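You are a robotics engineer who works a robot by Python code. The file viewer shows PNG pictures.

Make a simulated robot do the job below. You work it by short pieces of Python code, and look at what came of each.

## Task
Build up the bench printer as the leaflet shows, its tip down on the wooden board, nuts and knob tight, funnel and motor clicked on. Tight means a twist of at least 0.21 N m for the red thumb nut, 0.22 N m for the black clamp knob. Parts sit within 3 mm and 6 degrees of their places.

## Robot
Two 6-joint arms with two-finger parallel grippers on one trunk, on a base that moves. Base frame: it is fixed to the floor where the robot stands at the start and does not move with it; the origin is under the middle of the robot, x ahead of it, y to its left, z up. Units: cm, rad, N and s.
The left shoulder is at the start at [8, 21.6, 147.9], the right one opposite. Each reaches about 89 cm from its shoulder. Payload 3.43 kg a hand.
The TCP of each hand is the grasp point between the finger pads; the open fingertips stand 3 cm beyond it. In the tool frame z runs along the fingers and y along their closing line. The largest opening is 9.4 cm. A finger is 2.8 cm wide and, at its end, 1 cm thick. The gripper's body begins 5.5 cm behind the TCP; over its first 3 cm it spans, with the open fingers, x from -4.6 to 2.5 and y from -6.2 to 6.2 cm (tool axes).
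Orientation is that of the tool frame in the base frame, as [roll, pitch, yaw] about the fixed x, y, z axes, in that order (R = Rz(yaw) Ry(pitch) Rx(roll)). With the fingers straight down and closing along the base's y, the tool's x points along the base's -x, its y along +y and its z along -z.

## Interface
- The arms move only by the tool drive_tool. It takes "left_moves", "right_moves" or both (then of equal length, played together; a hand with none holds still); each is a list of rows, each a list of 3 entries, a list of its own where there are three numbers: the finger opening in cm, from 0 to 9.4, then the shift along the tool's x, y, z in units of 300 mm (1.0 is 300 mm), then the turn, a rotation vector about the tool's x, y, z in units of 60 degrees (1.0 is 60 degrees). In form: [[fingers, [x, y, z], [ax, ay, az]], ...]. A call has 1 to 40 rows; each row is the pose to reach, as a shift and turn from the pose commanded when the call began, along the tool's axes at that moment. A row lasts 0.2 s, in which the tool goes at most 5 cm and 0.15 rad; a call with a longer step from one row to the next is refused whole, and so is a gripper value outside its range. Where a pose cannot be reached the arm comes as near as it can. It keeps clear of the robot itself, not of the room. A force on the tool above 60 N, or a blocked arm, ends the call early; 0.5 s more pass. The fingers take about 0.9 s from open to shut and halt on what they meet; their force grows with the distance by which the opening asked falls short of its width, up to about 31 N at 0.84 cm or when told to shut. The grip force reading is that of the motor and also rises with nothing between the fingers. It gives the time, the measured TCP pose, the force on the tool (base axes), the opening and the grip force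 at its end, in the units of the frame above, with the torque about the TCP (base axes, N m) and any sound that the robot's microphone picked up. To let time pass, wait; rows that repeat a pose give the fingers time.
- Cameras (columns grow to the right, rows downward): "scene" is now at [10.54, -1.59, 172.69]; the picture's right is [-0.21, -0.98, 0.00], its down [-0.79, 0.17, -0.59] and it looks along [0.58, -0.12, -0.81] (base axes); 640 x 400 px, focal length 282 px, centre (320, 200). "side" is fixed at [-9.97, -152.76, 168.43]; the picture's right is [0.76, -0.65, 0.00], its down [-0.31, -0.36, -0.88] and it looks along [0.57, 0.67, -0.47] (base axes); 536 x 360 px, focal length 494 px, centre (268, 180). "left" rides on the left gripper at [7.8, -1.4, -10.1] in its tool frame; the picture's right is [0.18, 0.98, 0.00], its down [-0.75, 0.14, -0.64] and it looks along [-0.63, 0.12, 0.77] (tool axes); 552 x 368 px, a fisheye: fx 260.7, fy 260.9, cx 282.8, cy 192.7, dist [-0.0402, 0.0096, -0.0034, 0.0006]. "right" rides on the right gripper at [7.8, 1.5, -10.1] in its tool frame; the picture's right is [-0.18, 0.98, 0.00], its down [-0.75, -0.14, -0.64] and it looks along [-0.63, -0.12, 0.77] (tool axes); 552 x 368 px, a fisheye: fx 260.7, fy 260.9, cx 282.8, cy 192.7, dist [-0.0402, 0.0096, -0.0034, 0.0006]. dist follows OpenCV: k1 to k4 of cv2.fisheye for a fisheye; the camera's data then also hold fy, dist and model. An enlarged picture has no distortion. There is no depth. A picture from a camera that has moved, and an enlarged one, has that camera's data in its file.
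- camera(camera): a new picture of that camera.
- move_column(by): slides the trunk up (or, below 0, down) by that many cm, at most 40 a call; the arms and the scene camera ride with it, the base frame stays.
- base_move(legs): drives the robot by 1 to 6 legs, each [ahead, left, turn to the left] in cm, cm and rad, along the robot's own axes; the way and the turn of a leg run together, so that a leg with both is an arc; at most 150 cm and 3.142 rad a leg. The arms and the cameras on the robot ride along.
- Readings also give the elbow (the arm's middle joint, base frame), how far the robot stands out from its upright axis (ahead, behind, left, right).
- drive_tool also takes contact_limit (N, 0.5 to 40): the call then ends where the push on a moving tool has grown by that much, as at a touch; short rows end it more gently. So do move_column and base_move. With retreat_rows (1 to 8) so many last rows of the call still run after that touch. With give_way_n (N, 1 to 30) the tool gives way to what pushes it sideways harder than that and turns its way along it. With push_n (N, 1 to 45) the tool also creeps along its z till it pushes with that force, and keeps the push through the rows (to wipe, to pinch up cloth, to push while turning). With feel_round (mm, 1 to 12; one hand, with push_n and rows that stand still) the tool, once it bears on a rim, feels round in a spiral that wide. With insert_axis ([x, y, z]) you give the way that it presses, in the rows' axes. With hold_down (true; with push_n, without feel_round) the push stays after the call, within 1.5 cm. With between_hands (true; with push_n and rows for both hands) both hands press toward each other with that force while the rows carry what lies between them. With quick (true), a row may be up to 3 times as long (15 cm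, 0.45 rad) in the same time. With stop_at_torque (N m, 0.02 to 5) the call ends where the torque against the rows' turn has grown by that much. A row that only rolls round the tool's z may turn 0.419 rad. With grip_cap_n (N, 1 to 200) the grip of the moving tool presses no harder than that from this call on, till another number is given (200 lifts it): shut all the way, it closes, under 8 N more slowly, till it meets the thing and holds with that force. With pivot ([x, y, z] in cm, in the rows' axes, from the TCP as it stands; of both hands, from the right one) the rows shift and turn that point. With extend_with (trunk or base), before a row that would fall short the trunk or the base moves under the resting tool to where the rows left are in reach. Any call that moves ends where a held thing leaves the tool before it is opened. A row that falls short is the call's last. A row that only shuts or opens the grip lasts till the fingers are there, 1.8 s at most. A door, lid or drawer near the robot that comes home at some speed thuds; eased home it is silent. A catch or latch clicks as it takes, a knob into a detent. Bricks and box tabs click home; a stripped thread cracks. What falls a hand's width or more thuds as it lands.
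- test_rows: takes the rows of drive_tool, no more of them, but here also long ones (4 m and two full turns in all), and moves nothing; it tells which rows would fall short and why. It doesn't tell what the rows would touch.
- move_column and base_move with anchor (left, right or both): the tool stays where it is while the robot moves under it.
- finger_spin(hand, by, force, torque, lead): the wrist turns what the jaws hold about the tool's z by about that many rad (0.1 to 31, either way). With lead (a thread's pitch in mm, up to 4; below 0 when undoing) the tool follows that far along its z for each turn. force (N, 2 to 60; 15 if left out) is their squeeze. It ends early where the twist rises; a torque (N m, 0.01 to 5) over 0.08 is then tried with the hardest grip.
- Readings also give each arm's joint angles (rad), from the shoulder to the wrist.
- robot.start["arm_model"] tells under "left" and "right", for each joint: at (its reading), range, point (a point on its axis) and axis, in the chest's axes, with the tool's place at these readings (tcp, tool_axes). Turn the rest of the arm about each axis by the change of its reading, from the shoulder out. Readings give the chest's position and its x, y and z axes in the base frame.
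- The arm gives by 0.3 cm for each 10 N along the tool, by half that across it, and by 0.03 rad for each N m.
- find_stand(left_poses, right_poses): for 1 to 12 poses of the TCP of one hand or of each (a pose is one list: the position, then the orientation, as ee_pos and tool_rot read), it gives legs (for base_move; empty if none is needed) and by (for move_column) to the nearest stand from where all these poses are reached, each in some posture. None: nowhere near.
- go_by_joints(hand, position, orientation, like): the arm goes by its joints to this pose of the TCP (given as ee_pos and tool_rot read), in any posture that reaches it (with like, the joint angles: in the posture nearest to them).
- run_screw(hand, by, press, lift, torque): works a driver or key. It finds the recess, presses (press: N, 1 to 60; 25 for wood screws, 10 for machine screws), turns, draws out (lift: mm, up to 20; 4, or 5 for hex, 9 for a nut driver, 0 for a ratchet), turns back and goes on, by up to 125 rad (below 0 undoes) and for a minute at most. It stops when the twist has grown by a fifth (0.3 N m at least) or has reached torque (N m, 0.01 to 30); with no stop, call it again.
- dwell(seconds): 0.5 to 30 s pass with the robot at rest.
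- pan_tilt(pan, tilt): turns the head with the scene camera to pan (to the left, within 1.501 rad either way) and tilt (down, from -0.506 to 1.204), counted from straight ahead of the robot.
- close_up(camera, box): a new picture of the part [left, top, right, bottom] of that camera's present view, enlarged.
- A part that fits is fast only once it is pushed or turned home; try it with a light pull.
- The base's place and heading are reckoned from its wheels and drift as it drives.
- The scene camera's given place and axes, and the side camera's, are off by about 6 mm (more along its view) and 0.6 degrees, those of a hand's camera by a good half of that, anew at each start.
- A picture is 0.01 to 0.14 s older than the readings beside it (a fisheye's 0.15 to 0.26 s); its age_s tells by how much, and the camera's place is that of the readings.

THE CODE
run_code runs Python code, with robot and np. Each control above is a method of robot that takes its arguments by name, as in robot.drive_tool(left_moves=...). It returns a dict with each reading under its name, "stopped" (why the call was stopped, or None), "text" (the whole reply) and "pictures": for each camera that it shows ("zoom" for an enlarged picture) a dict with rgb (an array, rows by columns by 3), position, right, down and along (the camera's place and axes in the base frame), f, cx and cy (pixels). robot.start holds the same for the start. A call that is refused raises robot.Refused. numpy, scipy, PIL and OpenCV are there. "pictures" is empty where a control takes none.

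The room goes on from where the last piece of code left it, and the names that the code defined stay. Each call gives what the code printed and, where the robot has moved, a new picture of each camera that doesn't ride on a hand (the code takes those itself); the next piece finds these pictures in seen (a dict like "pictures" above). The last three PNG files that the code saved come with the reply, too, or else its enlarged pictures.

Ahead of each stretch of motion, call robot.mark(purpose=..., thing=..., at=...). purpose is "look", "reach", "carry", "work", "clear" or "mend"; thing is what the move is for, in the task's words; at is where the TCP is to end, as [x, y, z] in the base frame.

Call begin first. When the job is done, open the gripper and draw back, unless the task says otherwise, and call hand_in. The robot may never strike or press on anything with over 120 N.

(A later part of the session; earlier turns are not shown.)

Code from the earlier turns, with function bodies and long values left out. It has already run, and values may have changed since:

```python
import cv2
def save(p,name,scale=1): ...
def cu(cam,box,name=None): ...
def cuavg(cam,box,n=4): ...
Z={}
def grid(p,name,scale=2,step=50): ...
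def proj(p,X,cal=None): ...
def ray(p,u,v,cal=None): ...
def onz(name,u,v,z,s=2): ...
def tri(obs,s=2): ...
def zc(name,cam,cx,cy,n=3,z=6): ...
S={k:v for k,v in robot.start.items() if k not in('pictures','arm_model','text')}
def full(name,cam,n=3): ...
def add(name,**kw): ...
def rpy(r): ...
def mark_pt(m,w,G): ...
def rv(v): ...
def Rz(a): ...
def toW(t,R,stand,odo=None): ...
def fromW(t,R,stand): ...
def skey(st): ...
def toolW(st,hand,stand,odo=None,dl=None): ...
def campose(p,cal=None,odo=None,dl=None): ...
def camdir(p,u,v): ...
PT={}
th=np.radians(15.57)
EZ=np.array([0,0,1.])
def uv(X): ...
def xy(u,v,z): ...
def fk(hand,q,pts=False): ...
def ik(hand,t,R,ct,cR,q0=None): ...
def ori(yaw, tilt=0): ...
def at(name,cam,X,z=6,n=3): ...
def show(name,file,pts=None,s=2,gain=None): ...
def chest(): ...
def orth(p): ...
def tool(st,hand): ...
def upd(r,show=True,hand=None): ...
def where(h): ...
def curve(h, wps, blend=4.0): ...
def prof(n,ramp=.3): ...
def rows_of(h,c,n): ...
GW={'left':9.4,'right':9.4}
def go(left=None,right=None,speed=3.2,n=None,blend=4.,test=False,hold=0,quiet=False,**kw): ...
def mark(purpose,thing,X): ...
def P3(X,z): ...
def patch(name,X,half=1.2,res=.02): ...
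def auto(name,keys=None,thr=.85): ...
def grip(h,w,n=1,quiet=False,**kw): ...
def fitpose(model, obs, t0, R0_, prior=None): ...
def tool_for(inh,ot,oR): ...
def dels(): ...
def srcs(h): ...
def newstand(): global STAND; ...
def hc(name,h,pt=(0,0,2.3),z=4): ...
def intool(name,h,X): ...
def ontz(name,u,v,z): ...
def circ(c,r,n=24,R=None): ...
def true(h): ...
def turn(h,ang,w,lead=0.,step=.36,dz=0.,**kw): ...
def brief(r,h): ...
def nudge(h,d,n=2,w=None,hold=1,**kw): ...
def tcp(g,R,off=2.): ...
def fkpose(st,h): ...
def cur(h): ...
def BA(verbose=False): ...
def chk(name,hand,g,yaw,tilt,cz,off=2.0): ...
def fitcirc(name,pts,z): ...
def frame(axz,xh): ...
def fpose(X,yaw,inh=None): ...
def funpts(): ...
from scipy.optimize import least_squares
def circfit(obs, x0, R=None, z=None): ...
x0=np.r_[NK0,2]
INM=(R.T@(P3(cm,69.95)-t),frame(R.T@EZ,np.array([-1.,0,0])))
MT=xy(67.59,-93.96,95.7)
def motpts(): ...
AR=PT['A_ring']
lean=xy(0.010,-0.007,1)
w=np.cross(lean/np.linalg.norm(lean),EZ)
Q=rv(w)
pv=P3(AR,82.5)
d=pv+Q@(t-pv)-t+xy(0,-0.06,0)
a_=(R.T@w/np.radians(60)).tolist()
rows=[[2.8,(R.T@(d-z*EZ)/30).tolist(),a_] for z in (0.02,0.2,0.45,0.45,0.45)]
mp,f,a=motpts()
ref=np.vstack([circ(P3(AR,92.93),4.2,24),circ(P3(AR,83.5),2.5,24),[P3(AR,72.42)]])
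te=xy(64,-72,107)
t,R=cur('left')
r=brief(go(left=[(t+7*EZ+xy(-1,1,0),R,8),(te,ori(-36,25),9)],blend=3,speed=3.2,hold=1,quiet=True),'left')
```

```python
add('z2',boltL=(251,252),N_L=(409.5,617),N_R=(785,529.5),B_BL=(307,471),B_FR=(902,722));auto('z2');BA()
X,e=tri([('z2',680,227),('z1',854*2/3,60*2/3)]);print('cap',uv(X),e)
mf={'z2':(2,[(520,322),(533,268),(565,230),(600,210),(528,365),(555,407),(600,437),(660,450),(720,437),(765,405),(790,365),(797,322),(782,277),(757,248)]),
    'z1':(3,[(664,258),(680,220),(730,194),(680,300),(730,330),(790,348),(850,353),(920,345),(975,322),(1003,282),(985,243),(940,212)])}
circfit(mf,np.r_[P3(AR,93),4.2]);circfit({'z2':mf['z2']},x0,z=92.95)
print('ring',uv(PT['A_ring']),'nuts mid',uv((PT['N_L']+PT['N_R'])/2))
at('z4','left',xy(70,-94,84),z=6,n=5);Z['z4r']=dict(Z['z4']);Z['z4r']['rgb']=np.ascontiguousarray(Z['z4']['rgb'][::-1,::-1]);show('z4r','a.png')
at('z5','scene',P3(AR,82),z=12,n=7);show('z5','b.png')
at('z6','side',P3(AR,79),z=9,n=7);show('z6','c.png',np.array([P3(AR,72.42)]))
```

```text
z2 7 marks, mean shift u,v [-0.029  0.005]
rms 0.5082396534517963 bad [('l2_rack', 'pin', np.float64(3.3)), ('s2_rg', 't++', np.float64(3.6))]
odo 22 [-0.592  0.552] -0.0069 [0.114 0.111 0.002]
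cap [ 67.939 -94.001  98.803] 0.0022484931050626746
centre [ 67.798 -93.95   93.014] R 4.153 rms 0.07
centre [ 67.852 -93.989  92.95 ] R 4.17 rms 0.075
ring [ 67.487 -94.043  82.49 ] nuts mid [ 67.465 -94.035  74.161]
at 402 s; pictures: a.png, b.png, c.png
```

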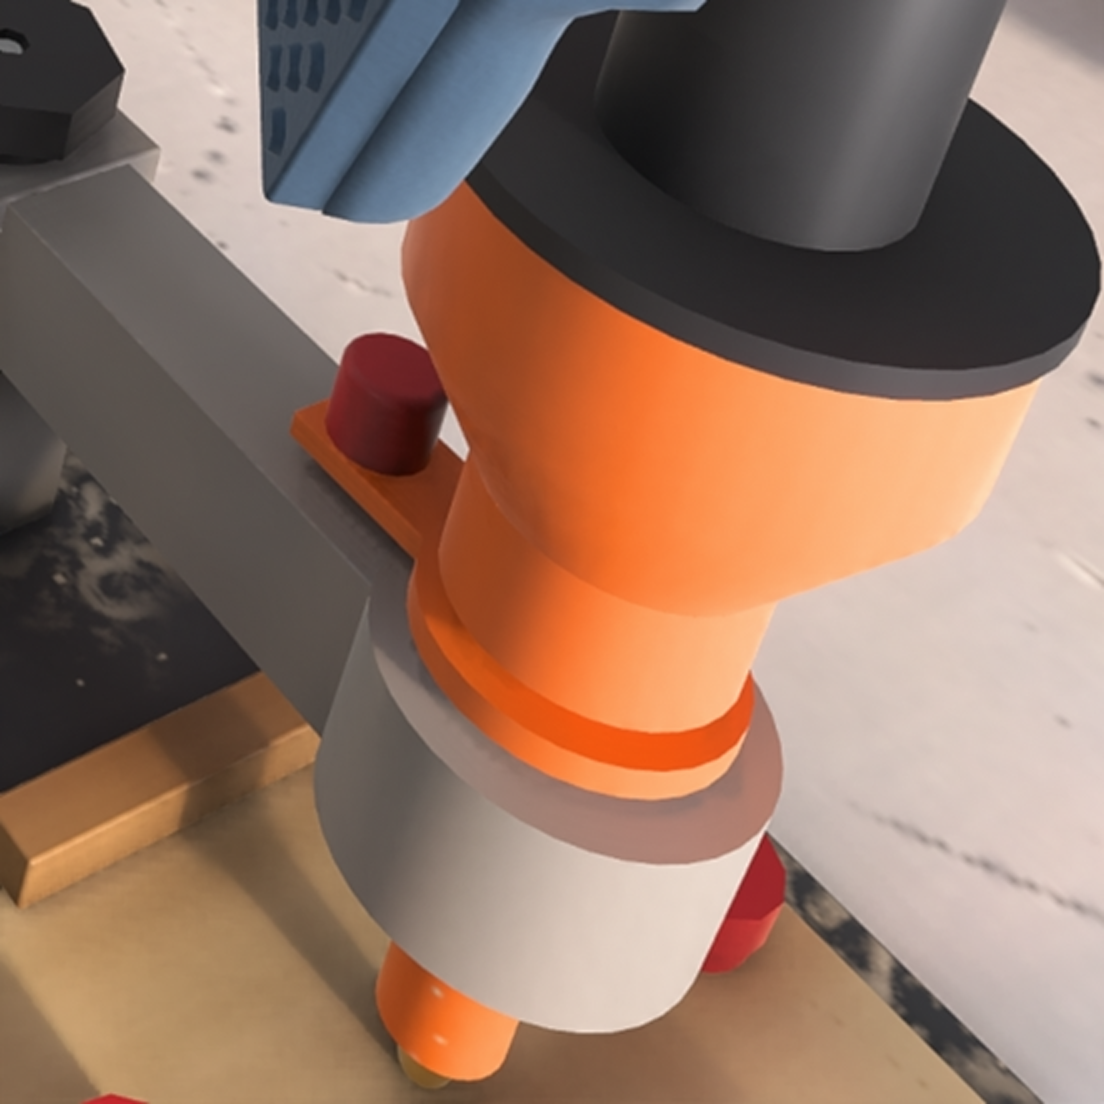

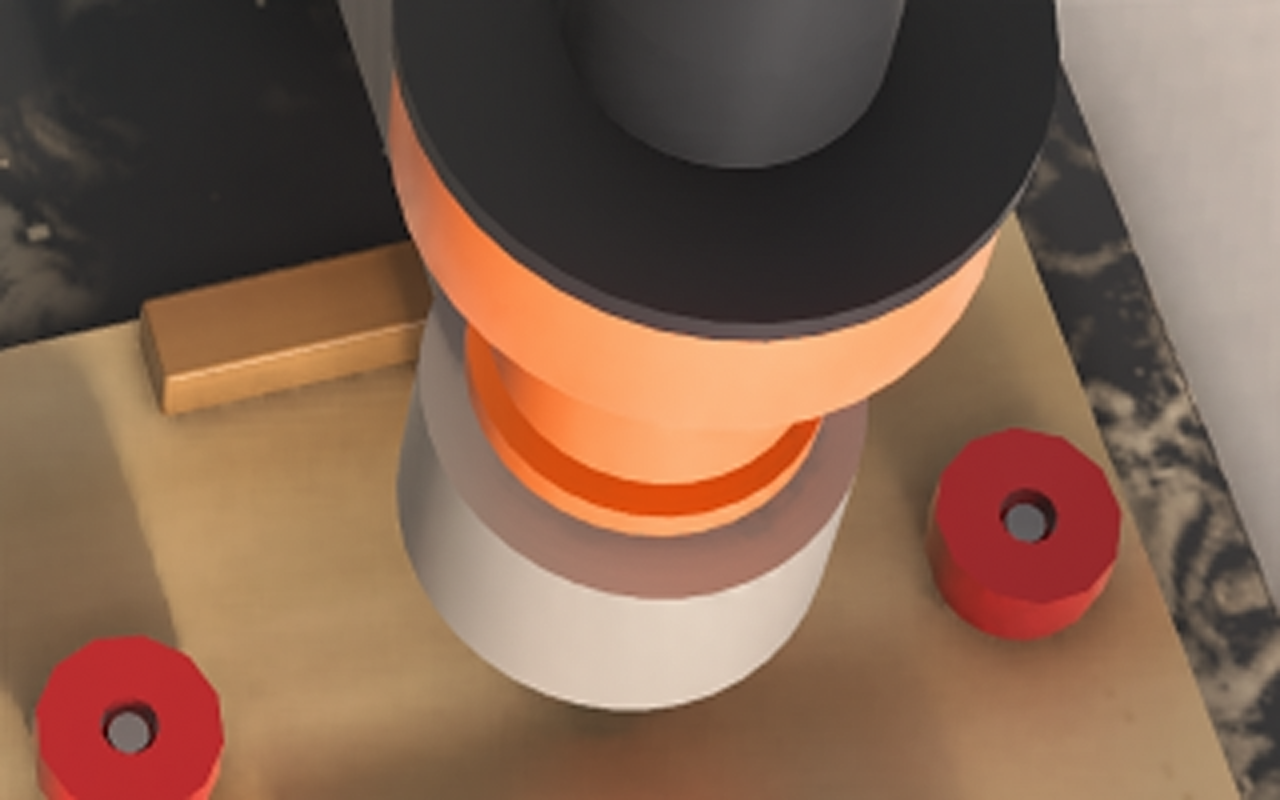

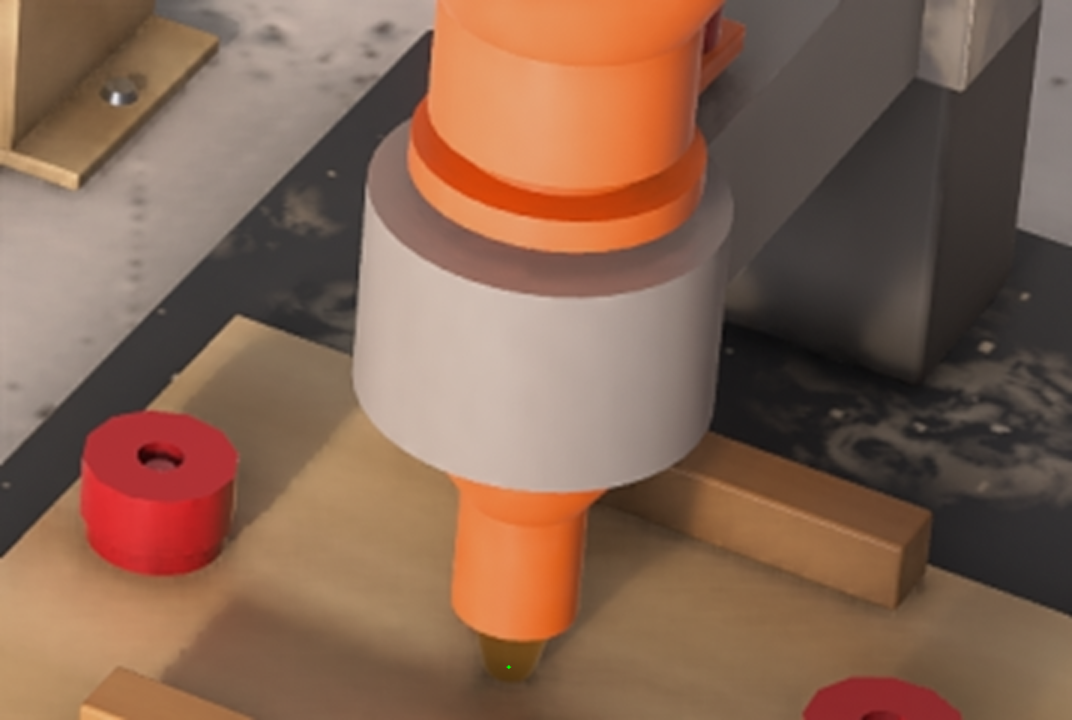

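```python
flip=lambda P:[(1104-u,1104-v) for u,v in P]
ringo={'z5':[(420,400),(438,468),(480,532),(545,576),(610,595),(680,600),(750,582),(808,542),(848,485),(866,425)],
       'z6':[(366,188),(385,232),(440,271),(510,292),(580,297),(650,287),(705,259),(733,210),(385,146),(718,170)],
       'z4':flip([(370,625),(388,692),(440,765),(510,820),(590,855),(660,864),(725,848),(768,812),(783,765),(772,715)])}
flo={'z5':[(468,350),(485,420),(530,473),(590,506),(660,518),(730,505),(785,470),(818,425)],
     'z6':[(410,140),(430,177),(480,207),(560,222),(630,214),(685,190),(707,158)],
     'z4':flip([(415,575),(428,630),(470,688),(530,736),(600,764),(660,770),(715,754),(748,720),(753,690)])}
mfo={'z5':[(398,85),(430,160),(490,233),(570,286),(660,315),(760,323),(850,307),(930,272),(995,215),(1040,135),(1057,50)],
     'z4':flip([(475,180),(540,240),(620,291),(720,335),(820,362),(920,371),(1000,361),(1065,330),(1098,280),(1085,215),(1040,155),(980,108)])}
def plane_hit(n,u,v,c,nz,s=2):
    t,d=ray(Z[n],u/s,v/s);return t+d*((c-t)@nz)/(d@nz)
for n in ('z5','z6','z4'):
    print(n);cr_,_=circfit({n:(2,ringo[n])},x0,z=82.49)
    nz=xy(0.016,0,1);nz/=np.linalg.norm(nz)
    for o,z in ((flo,83.5),(mfo,92.97)):
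        if n in o:
            s=least_squares(lambda p:[np.linalg.norm(plane_hit(n,u,v,np.r_[p[:2],z],nz)-np.r_[p[:2],z])-p[2] for u,v in o[n]],np.r_[cr_[:2],3])
            print('   z',z,'off ring',uv(np.r_[s.x[:2]-cr_[:2],0])[:2].round(3),'R',s.x[2].round(3),'rms',np.sqrt(np.mean(s.fun**2)).round(3))
```

```text
z5
centre [ 67.479 -93.975  82.49 ] R 3.108 rms 0.023
   z 83.5 off ring [ 0.128 -0.027] R 2.496 rms 0.023
   z 92.97 off ring [0.459 0.027] R 4.267 rms 0.031
z6
centre [ 67.416 -94.033  82.49 ] R 3.075 rms 0.035
   z 83.5 off ring [0.17  0.052] R 2.524 rms 0.049
z4
centre [ 67.512 -93.85   82.49 ] R 3.087 rms 0.038
   z 83.5 off ring [ 0.138 -0.006] R 2.482 rms 0.032
   z 92.97 off ring [0.598 0.015] R 4.397 rms 0.054
at 402 s; pictures: none, as the robot has not moved
```

```python
AR=PT['A_ring']
def mpose(off,lean,z=91.87):
    up=xy(*lean,1);up/=np.linalg.norm(up)
    return tool_for(INM,P3(AR,z)+xy(*off,0),frame(up,Rz(th+np.radians(-42))[:,0]))
# the hand read a lean of (-0.009,+0.005) when the stack stood plumb
tg,Rg=mpose((0.32,0.03),(0.014,0.008))
mark('mend','motor',tg)
r=brief(go(left=[(tg+7*EZ+xy(-1,1,0),Rg,7.5),(tg,Rg,6.8)],blend=3,speed=3.0,hold=2,quiet=True),'left')
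mp,f,a=motpts();print(uv(f)-uv(AR),np.degrees(uv(a)))
at('y1','left',P3(MT,92),z=2.3,n=5);show('y1','a.png',mp,gain=.7)
```

```text
t 405.1 F [ 0.3 -0.5 -0.8] T [0.02 0.   0.  ] w 6.87 0.0 q7 0.159 chest 146.58
left uvz [ 67.3  -93.43  98.98] yaw -42.08 lean u,v [ 17.02 -17.03]
[ 0.308 -0.038  9.445] [ 1.286  0.543 57.279]
at 405 s; pictures: scene, side, a.png
```

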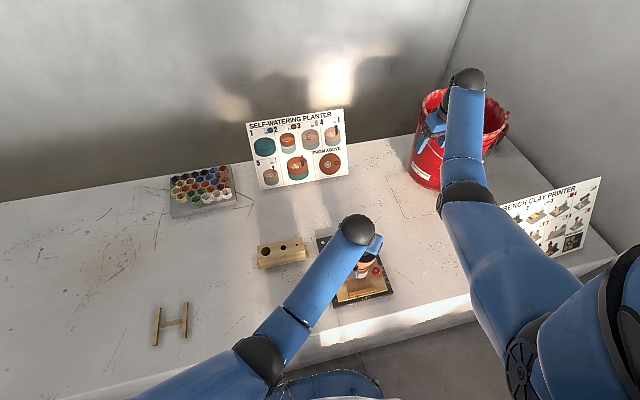

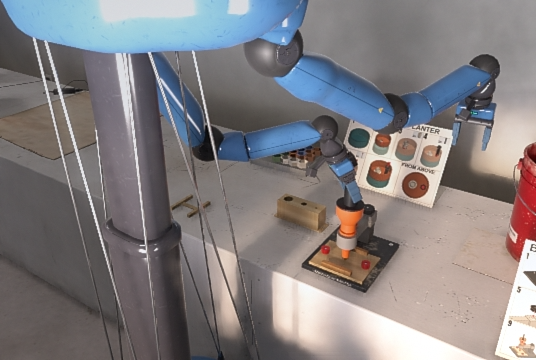

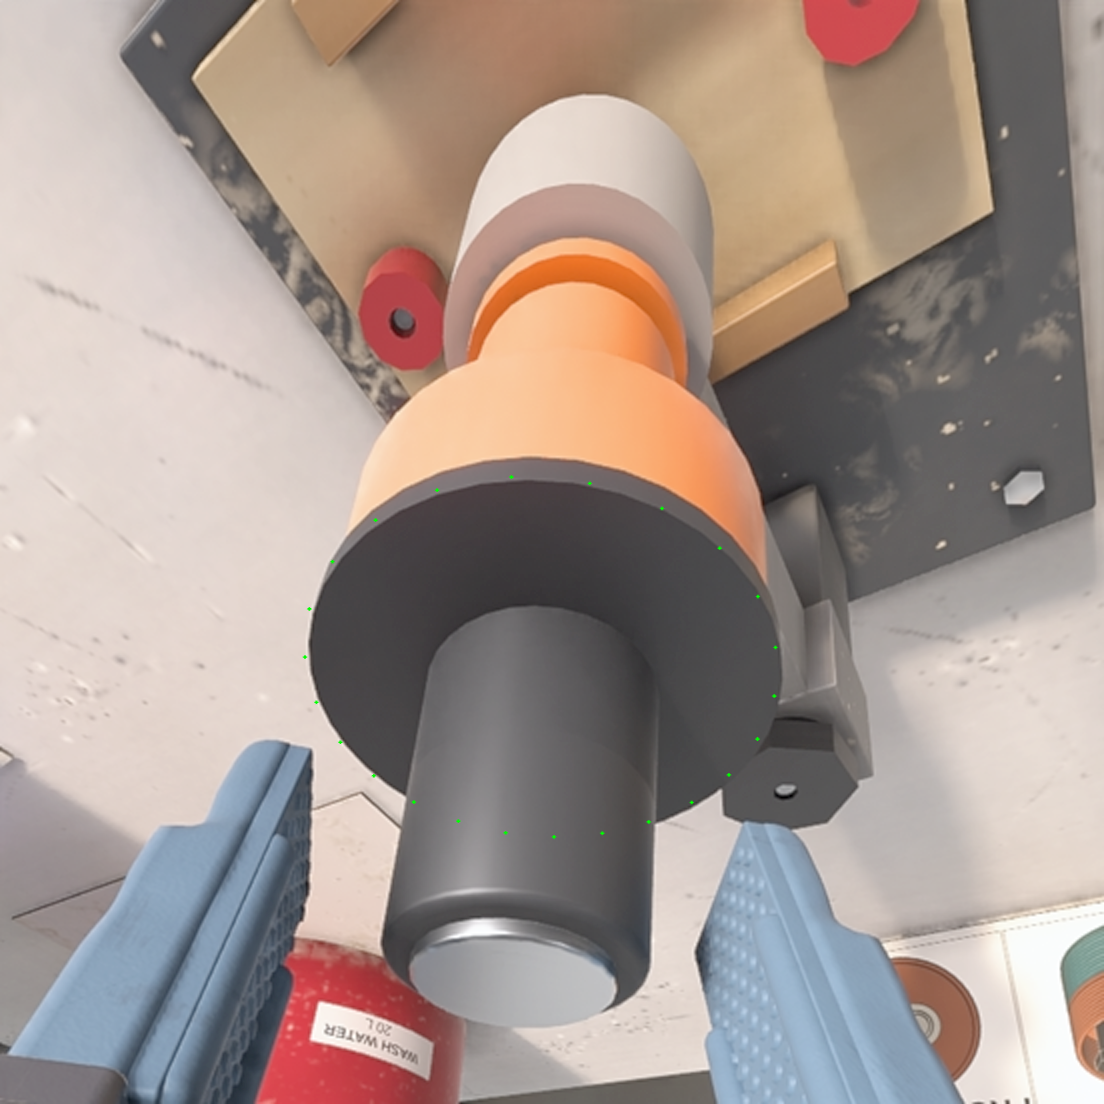

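```python
s=[0,0.06/30,0]
r=brief(robot.drive_tool(left_moves=[[5.2,s,[0,0,0]],[2.8,s,[0,0,0]],[2.8,s,[0,0,0]]]),'left');GW['left']=2.8
mp,f0,a0=motpts();print(uv(f0)-uv(AR),uv(a0))
t,R=cur('left')
lean=xy(0.014,0.005,1);w=np.cross(lean/np.linalg.norm(lean),EZ);Q=rv(w);pv=P3(AR,83.5)
d=pv+Q@(t-pv)-t+xy(0.02,0.02,0);print(uv(d))
a_=R.T@w/np.radians(60)
mark('mend','orange barrel',t+d)
rows=[[2.8,(R.T@(d*k+z*EZ)/30).tolist(),(a_*k).tolist()] for z,k in ((0.3,0),(0.55,0.3),(0.6,.8),(0.55,1),(0.35,1),(0.1,1),(0.05,1),(0.05,1))]
r=brief(robot.drive_tool(left_moves=rows),'left');print(r.get('left_mean force'))
mp,f,a=motpts();print(uv(f)-uv(AR),uv(a),'tip moved',uv((f-a*19.45)-(f0-a0*19.45)))
def tipshift(n,ref='z6'):
    g=lambda k:cv2.resize(Z[k]['rgb'],None,fx=4,fy=4,interpolation=cv2.INTER_CUBIC).astype(np.float32)
    A,B=g(ref),g(n);T=A[2*570:2*690,2*440:2*595];c=cv2.matchTemplate(B[2*540:2*718,2*410:2*625],T,cv2.TM_CCOEFF_NORMED);j,i=np.unravel_index(c.argmax(),c.shape)
    du,dv=(i-60)/2,(j-60)/2;print('px',du,dv,c.max().round(3),'tip shift u,v',uv(onz(ref,511+du,670+dv,72.42)-onz(ref,511,670,72.42))[:2].round(3))
at('y2','side',P3(AR,79),z=9,n=7);tipshift('y2');show('y2','a.png',np.array([P3(AR,72.42)]))
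print(proj(Z['y2'],AR),proj(Z['z6'],AR))
ref=np.vstack([circ(P3(AR,92.97),4.2,24),circ(P3(AR,83.5),2.5,24),circ(P3(AR,82.5),3.1,24),[P3(AR,72.42)]])
at('y3','scene',P3(MT,85),z=8,n=5);show('y3','b.png',ref,gain=.8)
at('y4','side',P3(MT,83),z=4.5,n=5);show('y4','c.png',ref,s=3)
```

```text
t 406.5 F [-0.6  0.3  0.1] T [ 0.01  0.02 -0.01] w 4.09 31.1 q7 0.157 chest 146.58
left uvz [ 67.33 -93.34  98.92] yaw -42.05 lean u,v [ 17.04 -17.02]
[0.342 0.052 9.391] [0.022 0.009 1.   ]
[-0.196 -0.057 -0.   ]
t 408.2 F [-1.7  0.8 -2.3] T [ 0.06  0.16 -0.02] w 4.09 30.8 q7 0.166 chest 146.59
left uvz [ 67.1  -93.45  98.87] yaw -41.95 lean u,v [ 17.76 -16.58]
None
[0.197 0.003 9.336] [0.01  0.002 1.   ] tip moved [ 0.099  0.098 -0.059]
px -1.0 -4.0 0.998 tip shift u,v [0.094 0.066]
[275.356  96.336] [275.356  96.336]
at 408 s; pictures: scene, side, a.png, b.png, c.png
```

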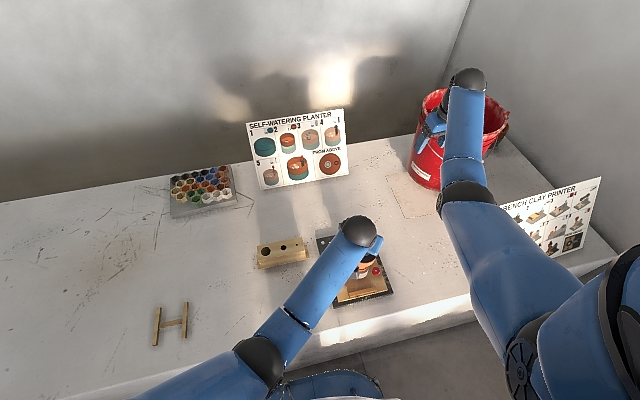

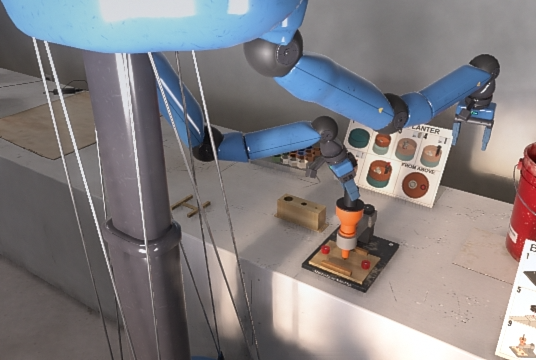

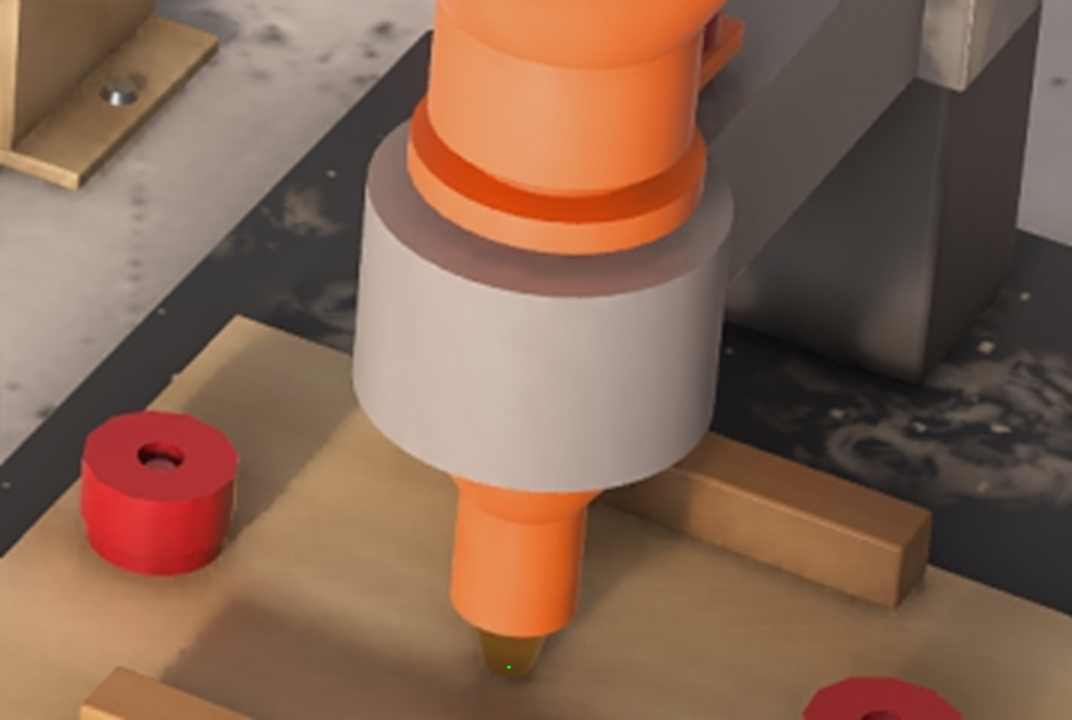

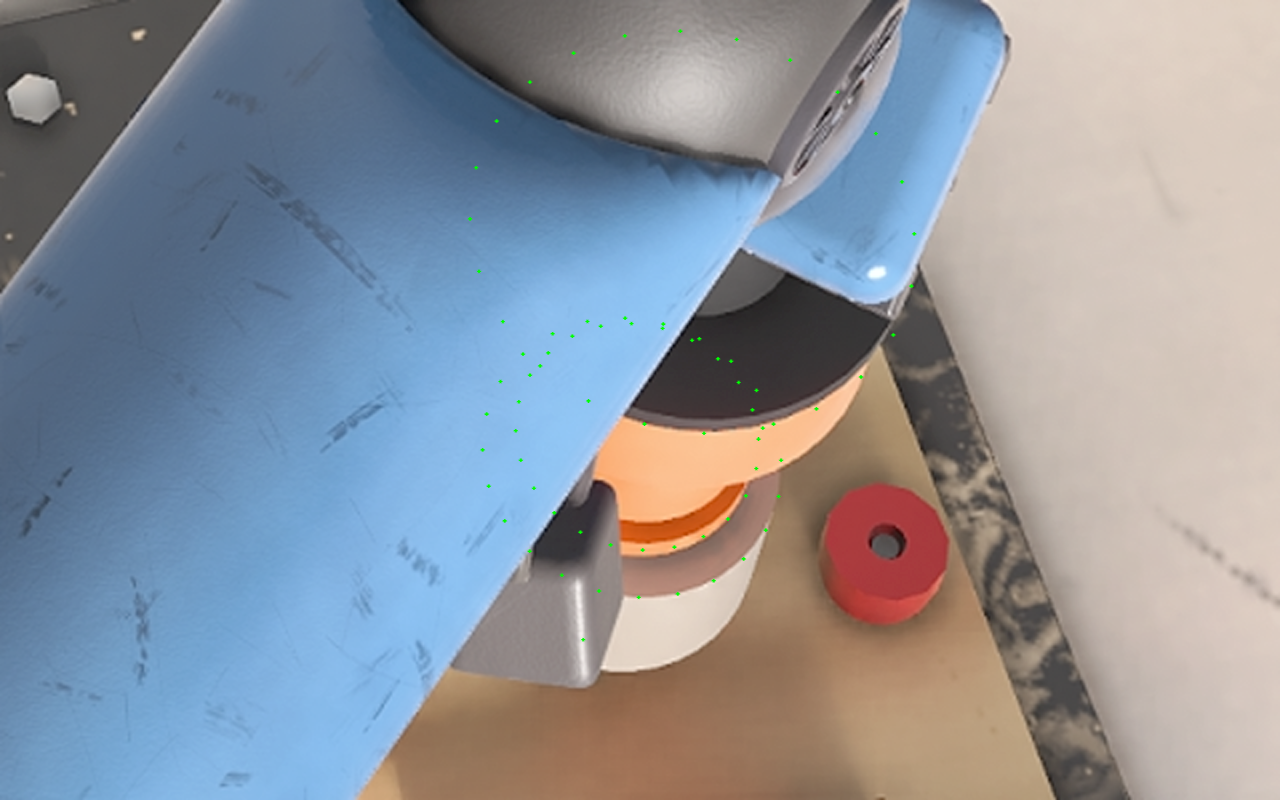

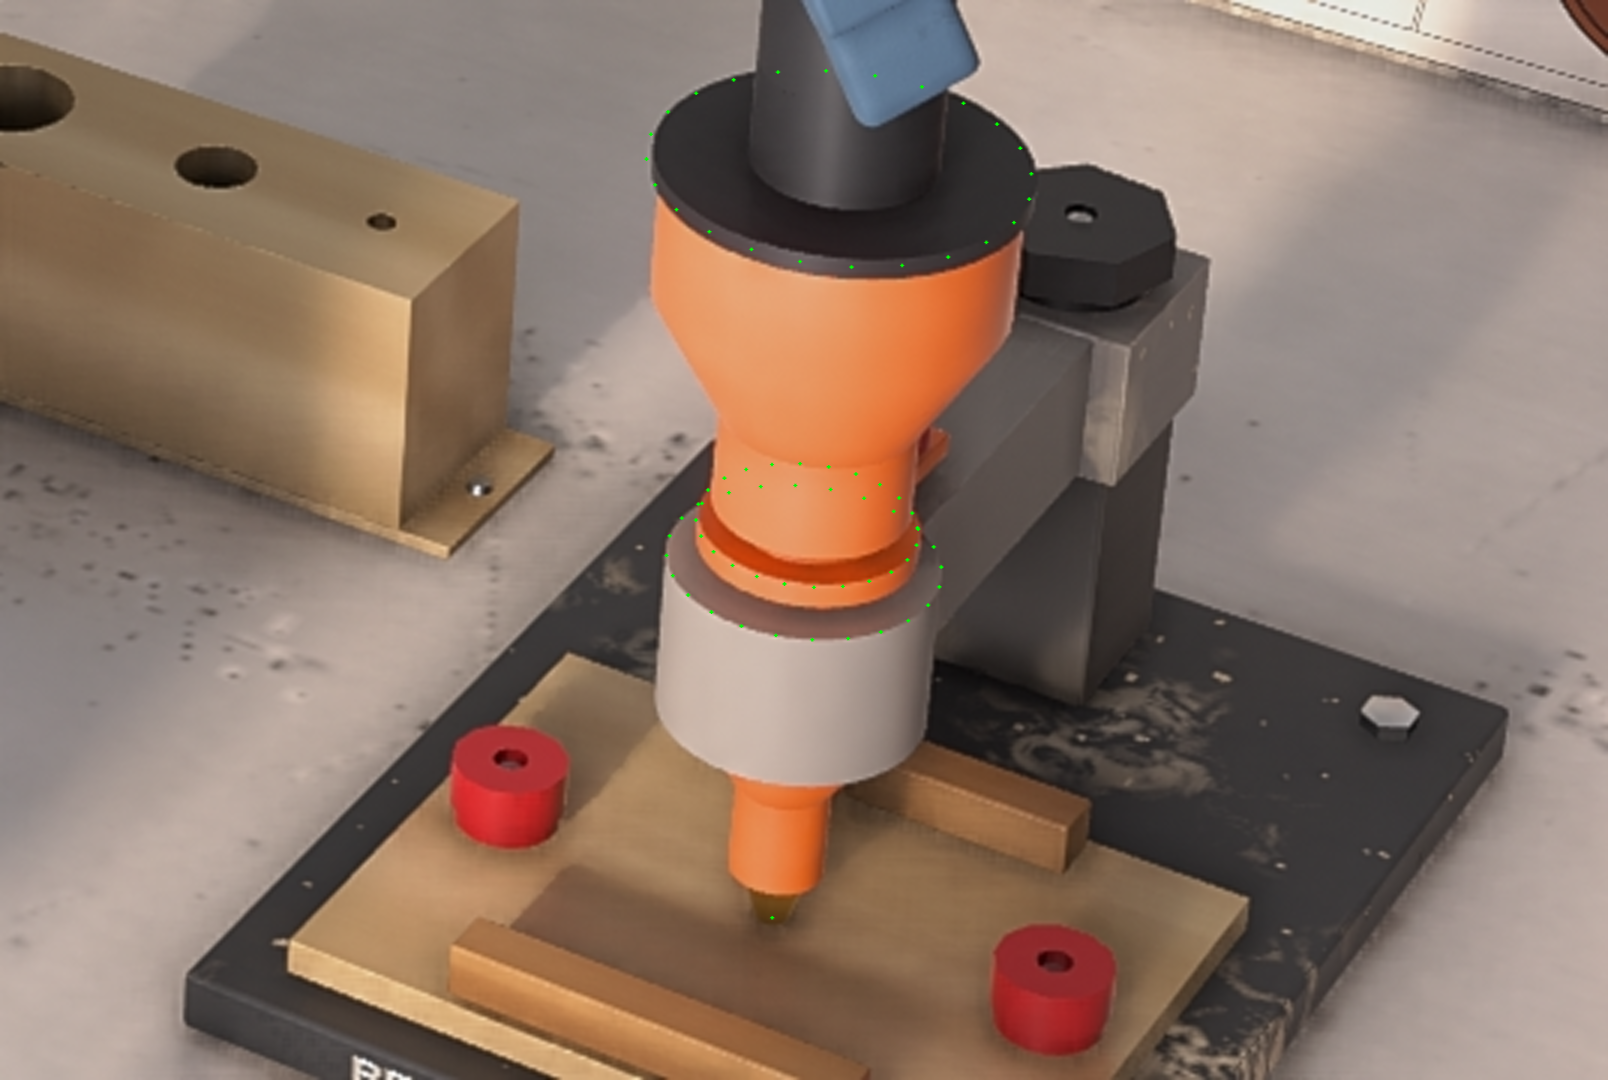

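```python
t,R=cur('left');te=xy(64,-72,107)
mark('clear','motor',te)
r=brief(grip('left',6.5,quiet=True),'left')
t,R=cur('left')
r=brief(go(left=[(t+7*EZ+xy(-1,1,0),R,8),(te,ori(-36,25),9)],blend=3,speed=3.2,hold=1,quiet=True),'left')
newstand()
at('x0','side',P3(AR,79),z=9,n=7);tipshift('x0')
at('x1','side',P3(MT,85),z=4,n=5);show('x1','a.png',ref,s=3)
at('x2','scene',P3(MT,88),z=5,n=5);auto('x2');show('x2','b.png',np.vstack([ref,[P3(AR,98.8),PT['N_L'],PT['N_R'],PT['boltL']]]),gain=.8)
at('x3','left',xy(70,-94,84),z=5,n=5);Z['x3r']=dict(Z['x3']);Z['x3r']['rgb']=np.ascontiguousarray(Z['x3']['rgb'][::-1,::-1]);show('x3r','c.png')
print(S['stops so far'],S['right_gripper_width'])
```

```text
t 409.0 F [ 0.2 -0.4 -0.1] T [ 0.01 -0.03 -0.02] w 6.47 0.1 q7 0.168 chest 146.58
left uvz [ 67.19 -93.48  98.99] yaw -41.88 lean u,v [ 18.18 -16.74]
t 411.6 F [-0.   1.   0.5] T [-0.01 -0.02  0.02] w 8.98 0.1 q7 -0.038 chest 146.58
left uvz [ 63.92 -71.95 106.93] yaw -36.16 lean u,v [ 19.53 -14.55]
px -1.0 -3.5 0.998 tip shift u,v [0.081 0.059]
x2 7 marks, mean shift u,v [-0.005  0.014]
1 6.89
at 412 s; pictures: scene, side, a.png, b.png, c.png
```

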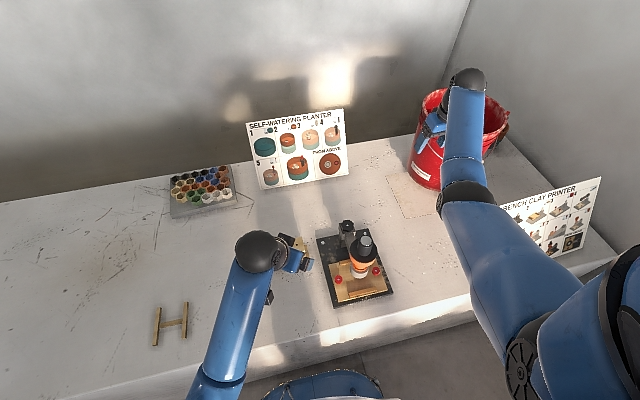

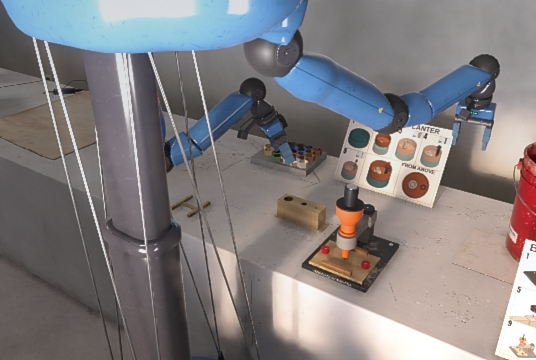

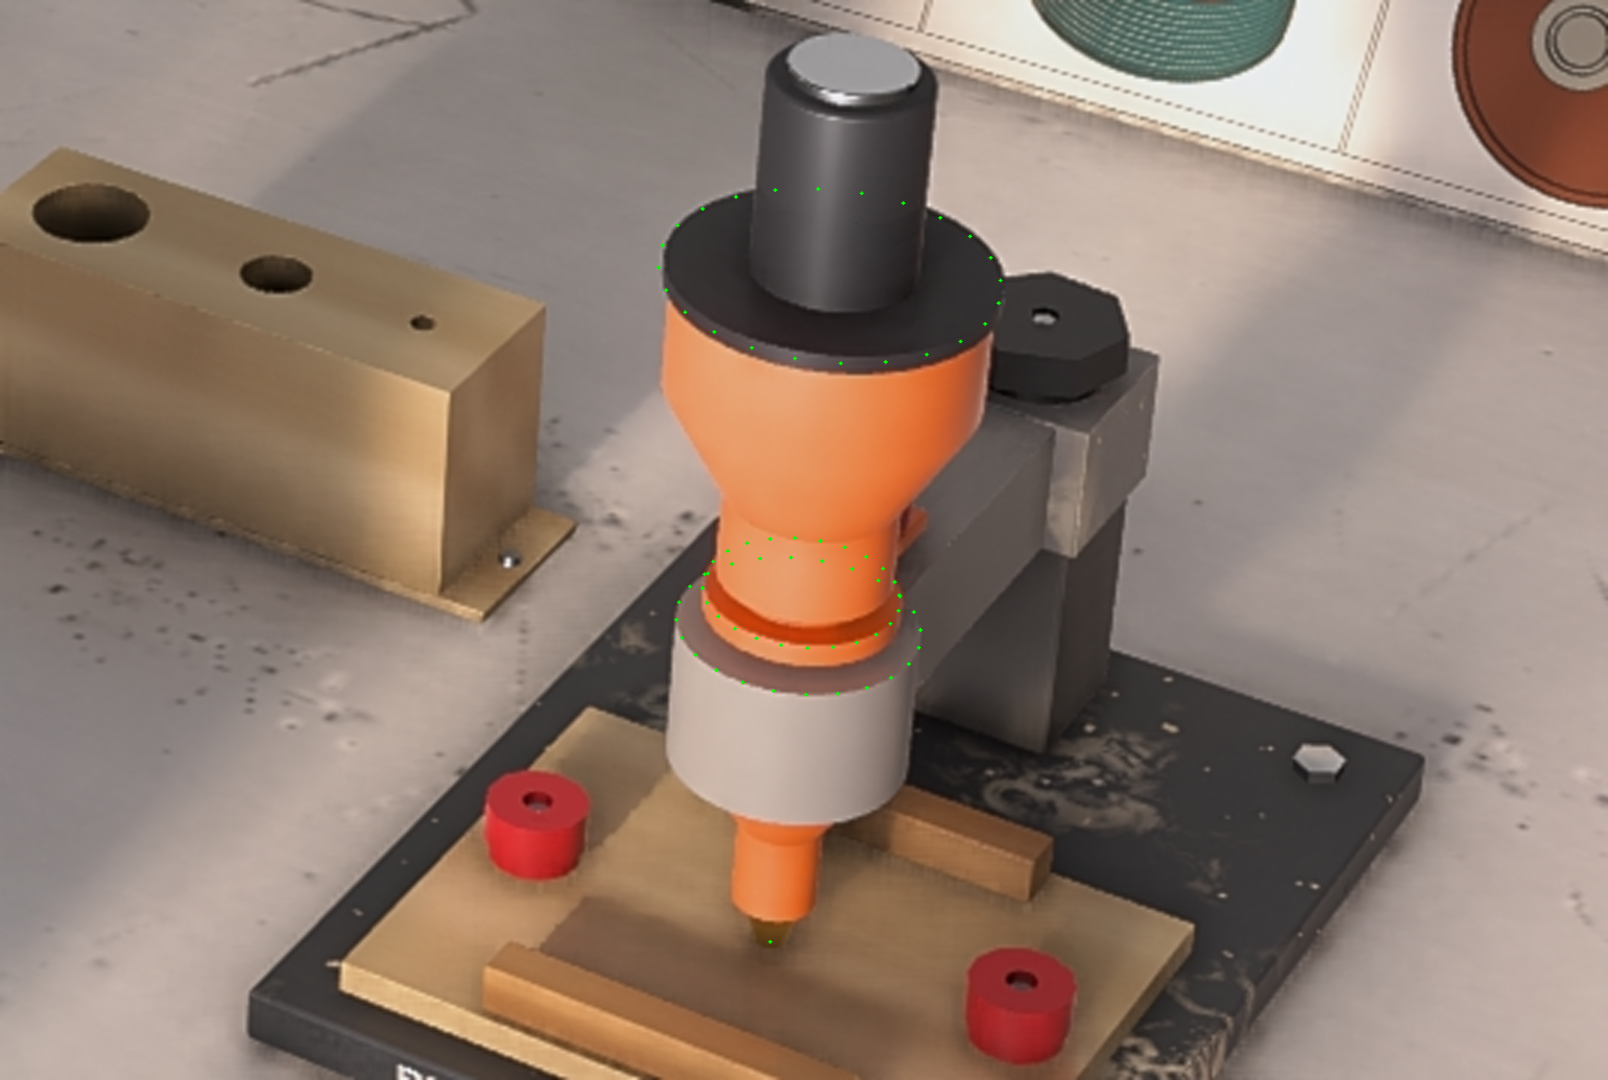

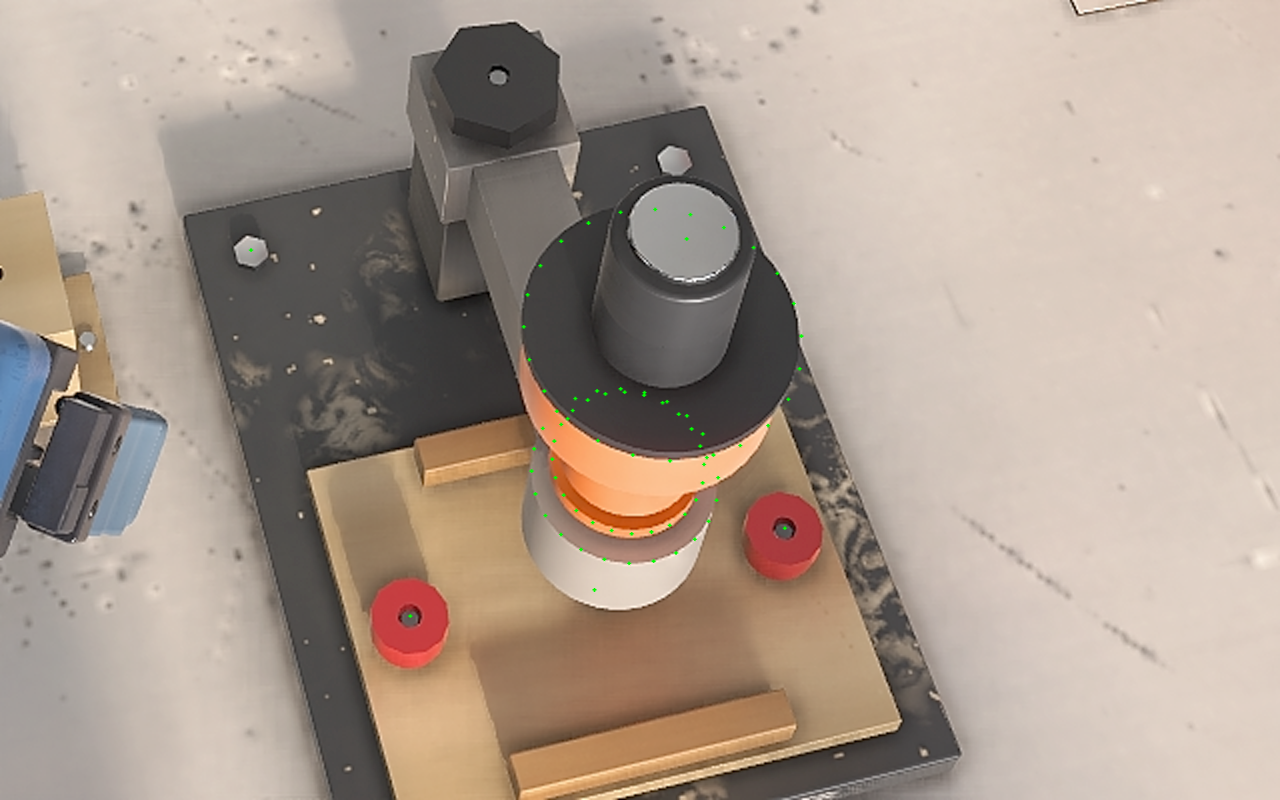

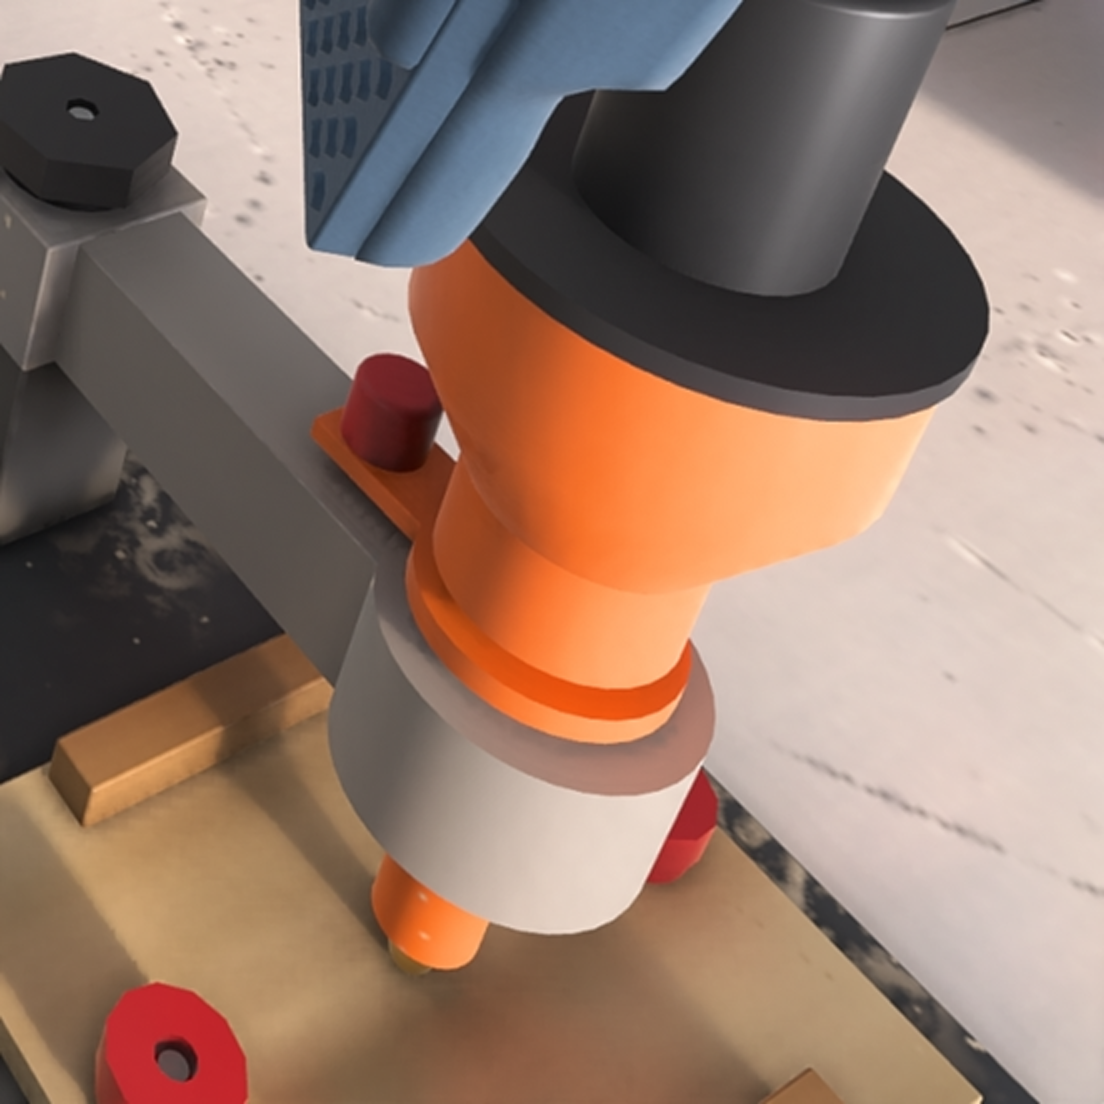

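```python
X,e=tri([('x2',683.5,231),('x1',853.5*2/3,64*2/3)]);print('cap',uv(X),e,'off ring',(uv(X)-uv(PT['A_ring']))[:2],'height over board',X[2]-72.42)
A=robot.start['pictures']['side']['rgb'];B=robot.camera(camera='side')['pictures']['side']['rgb']
save(cv2.resize(np.vstack([A,B]),None,fx=2,fy=2,interpolation=cv2.INTER_CUBIC),'a.png')
full('sc','scene');show('sc','b.png')
```

```text
cap [ 67.779 -94.055  98.775] 0.014675493738248413 off ring [ 0.292 -0.012] height over board 26.354772703401153
at 412 s; pictures: a.png, b.png
```

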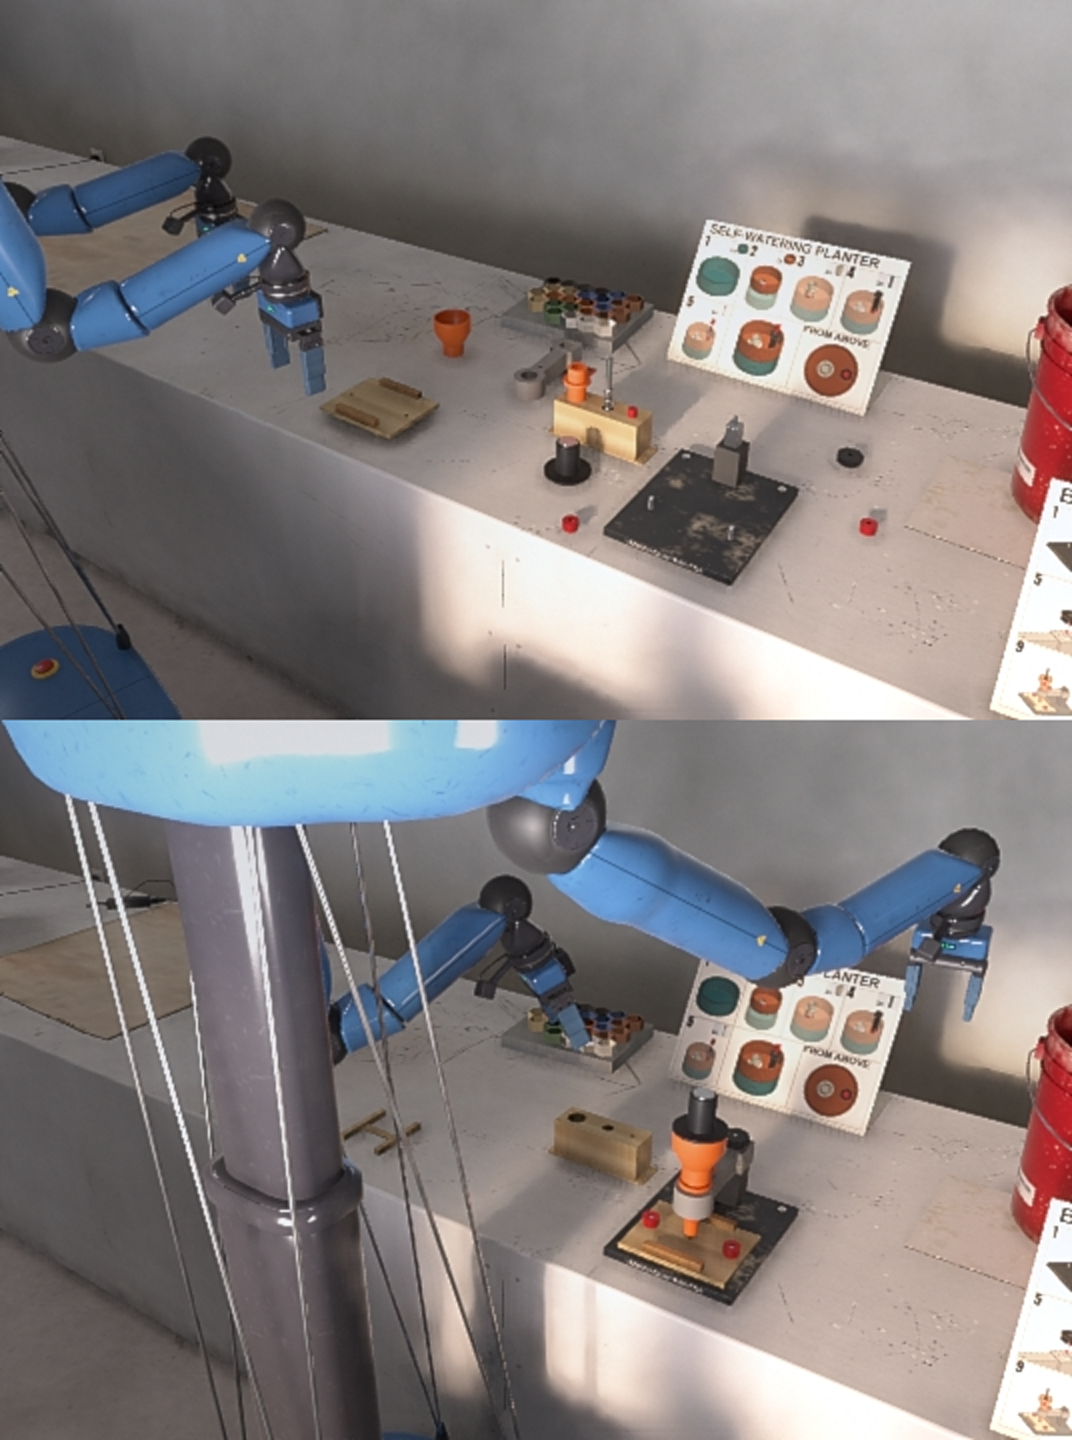

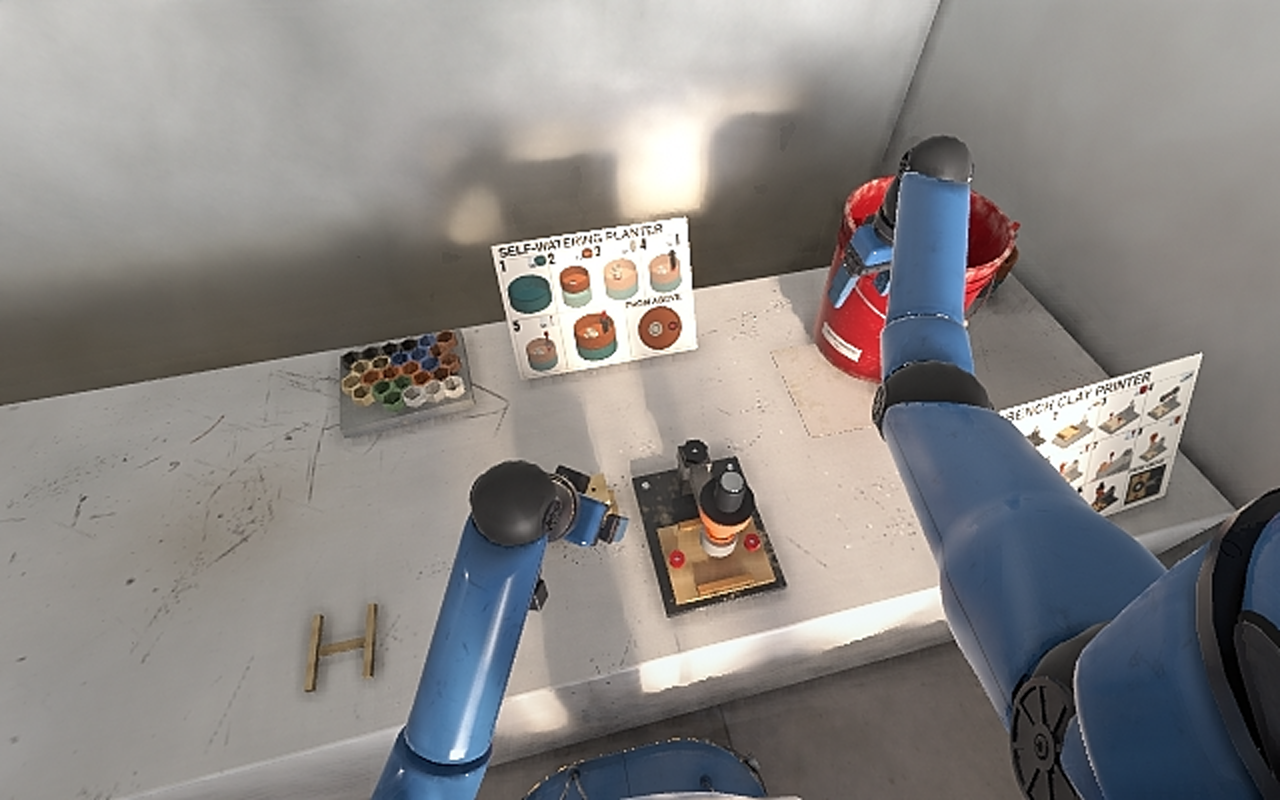

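Request:
hand_in()

```text
Handed in.
```

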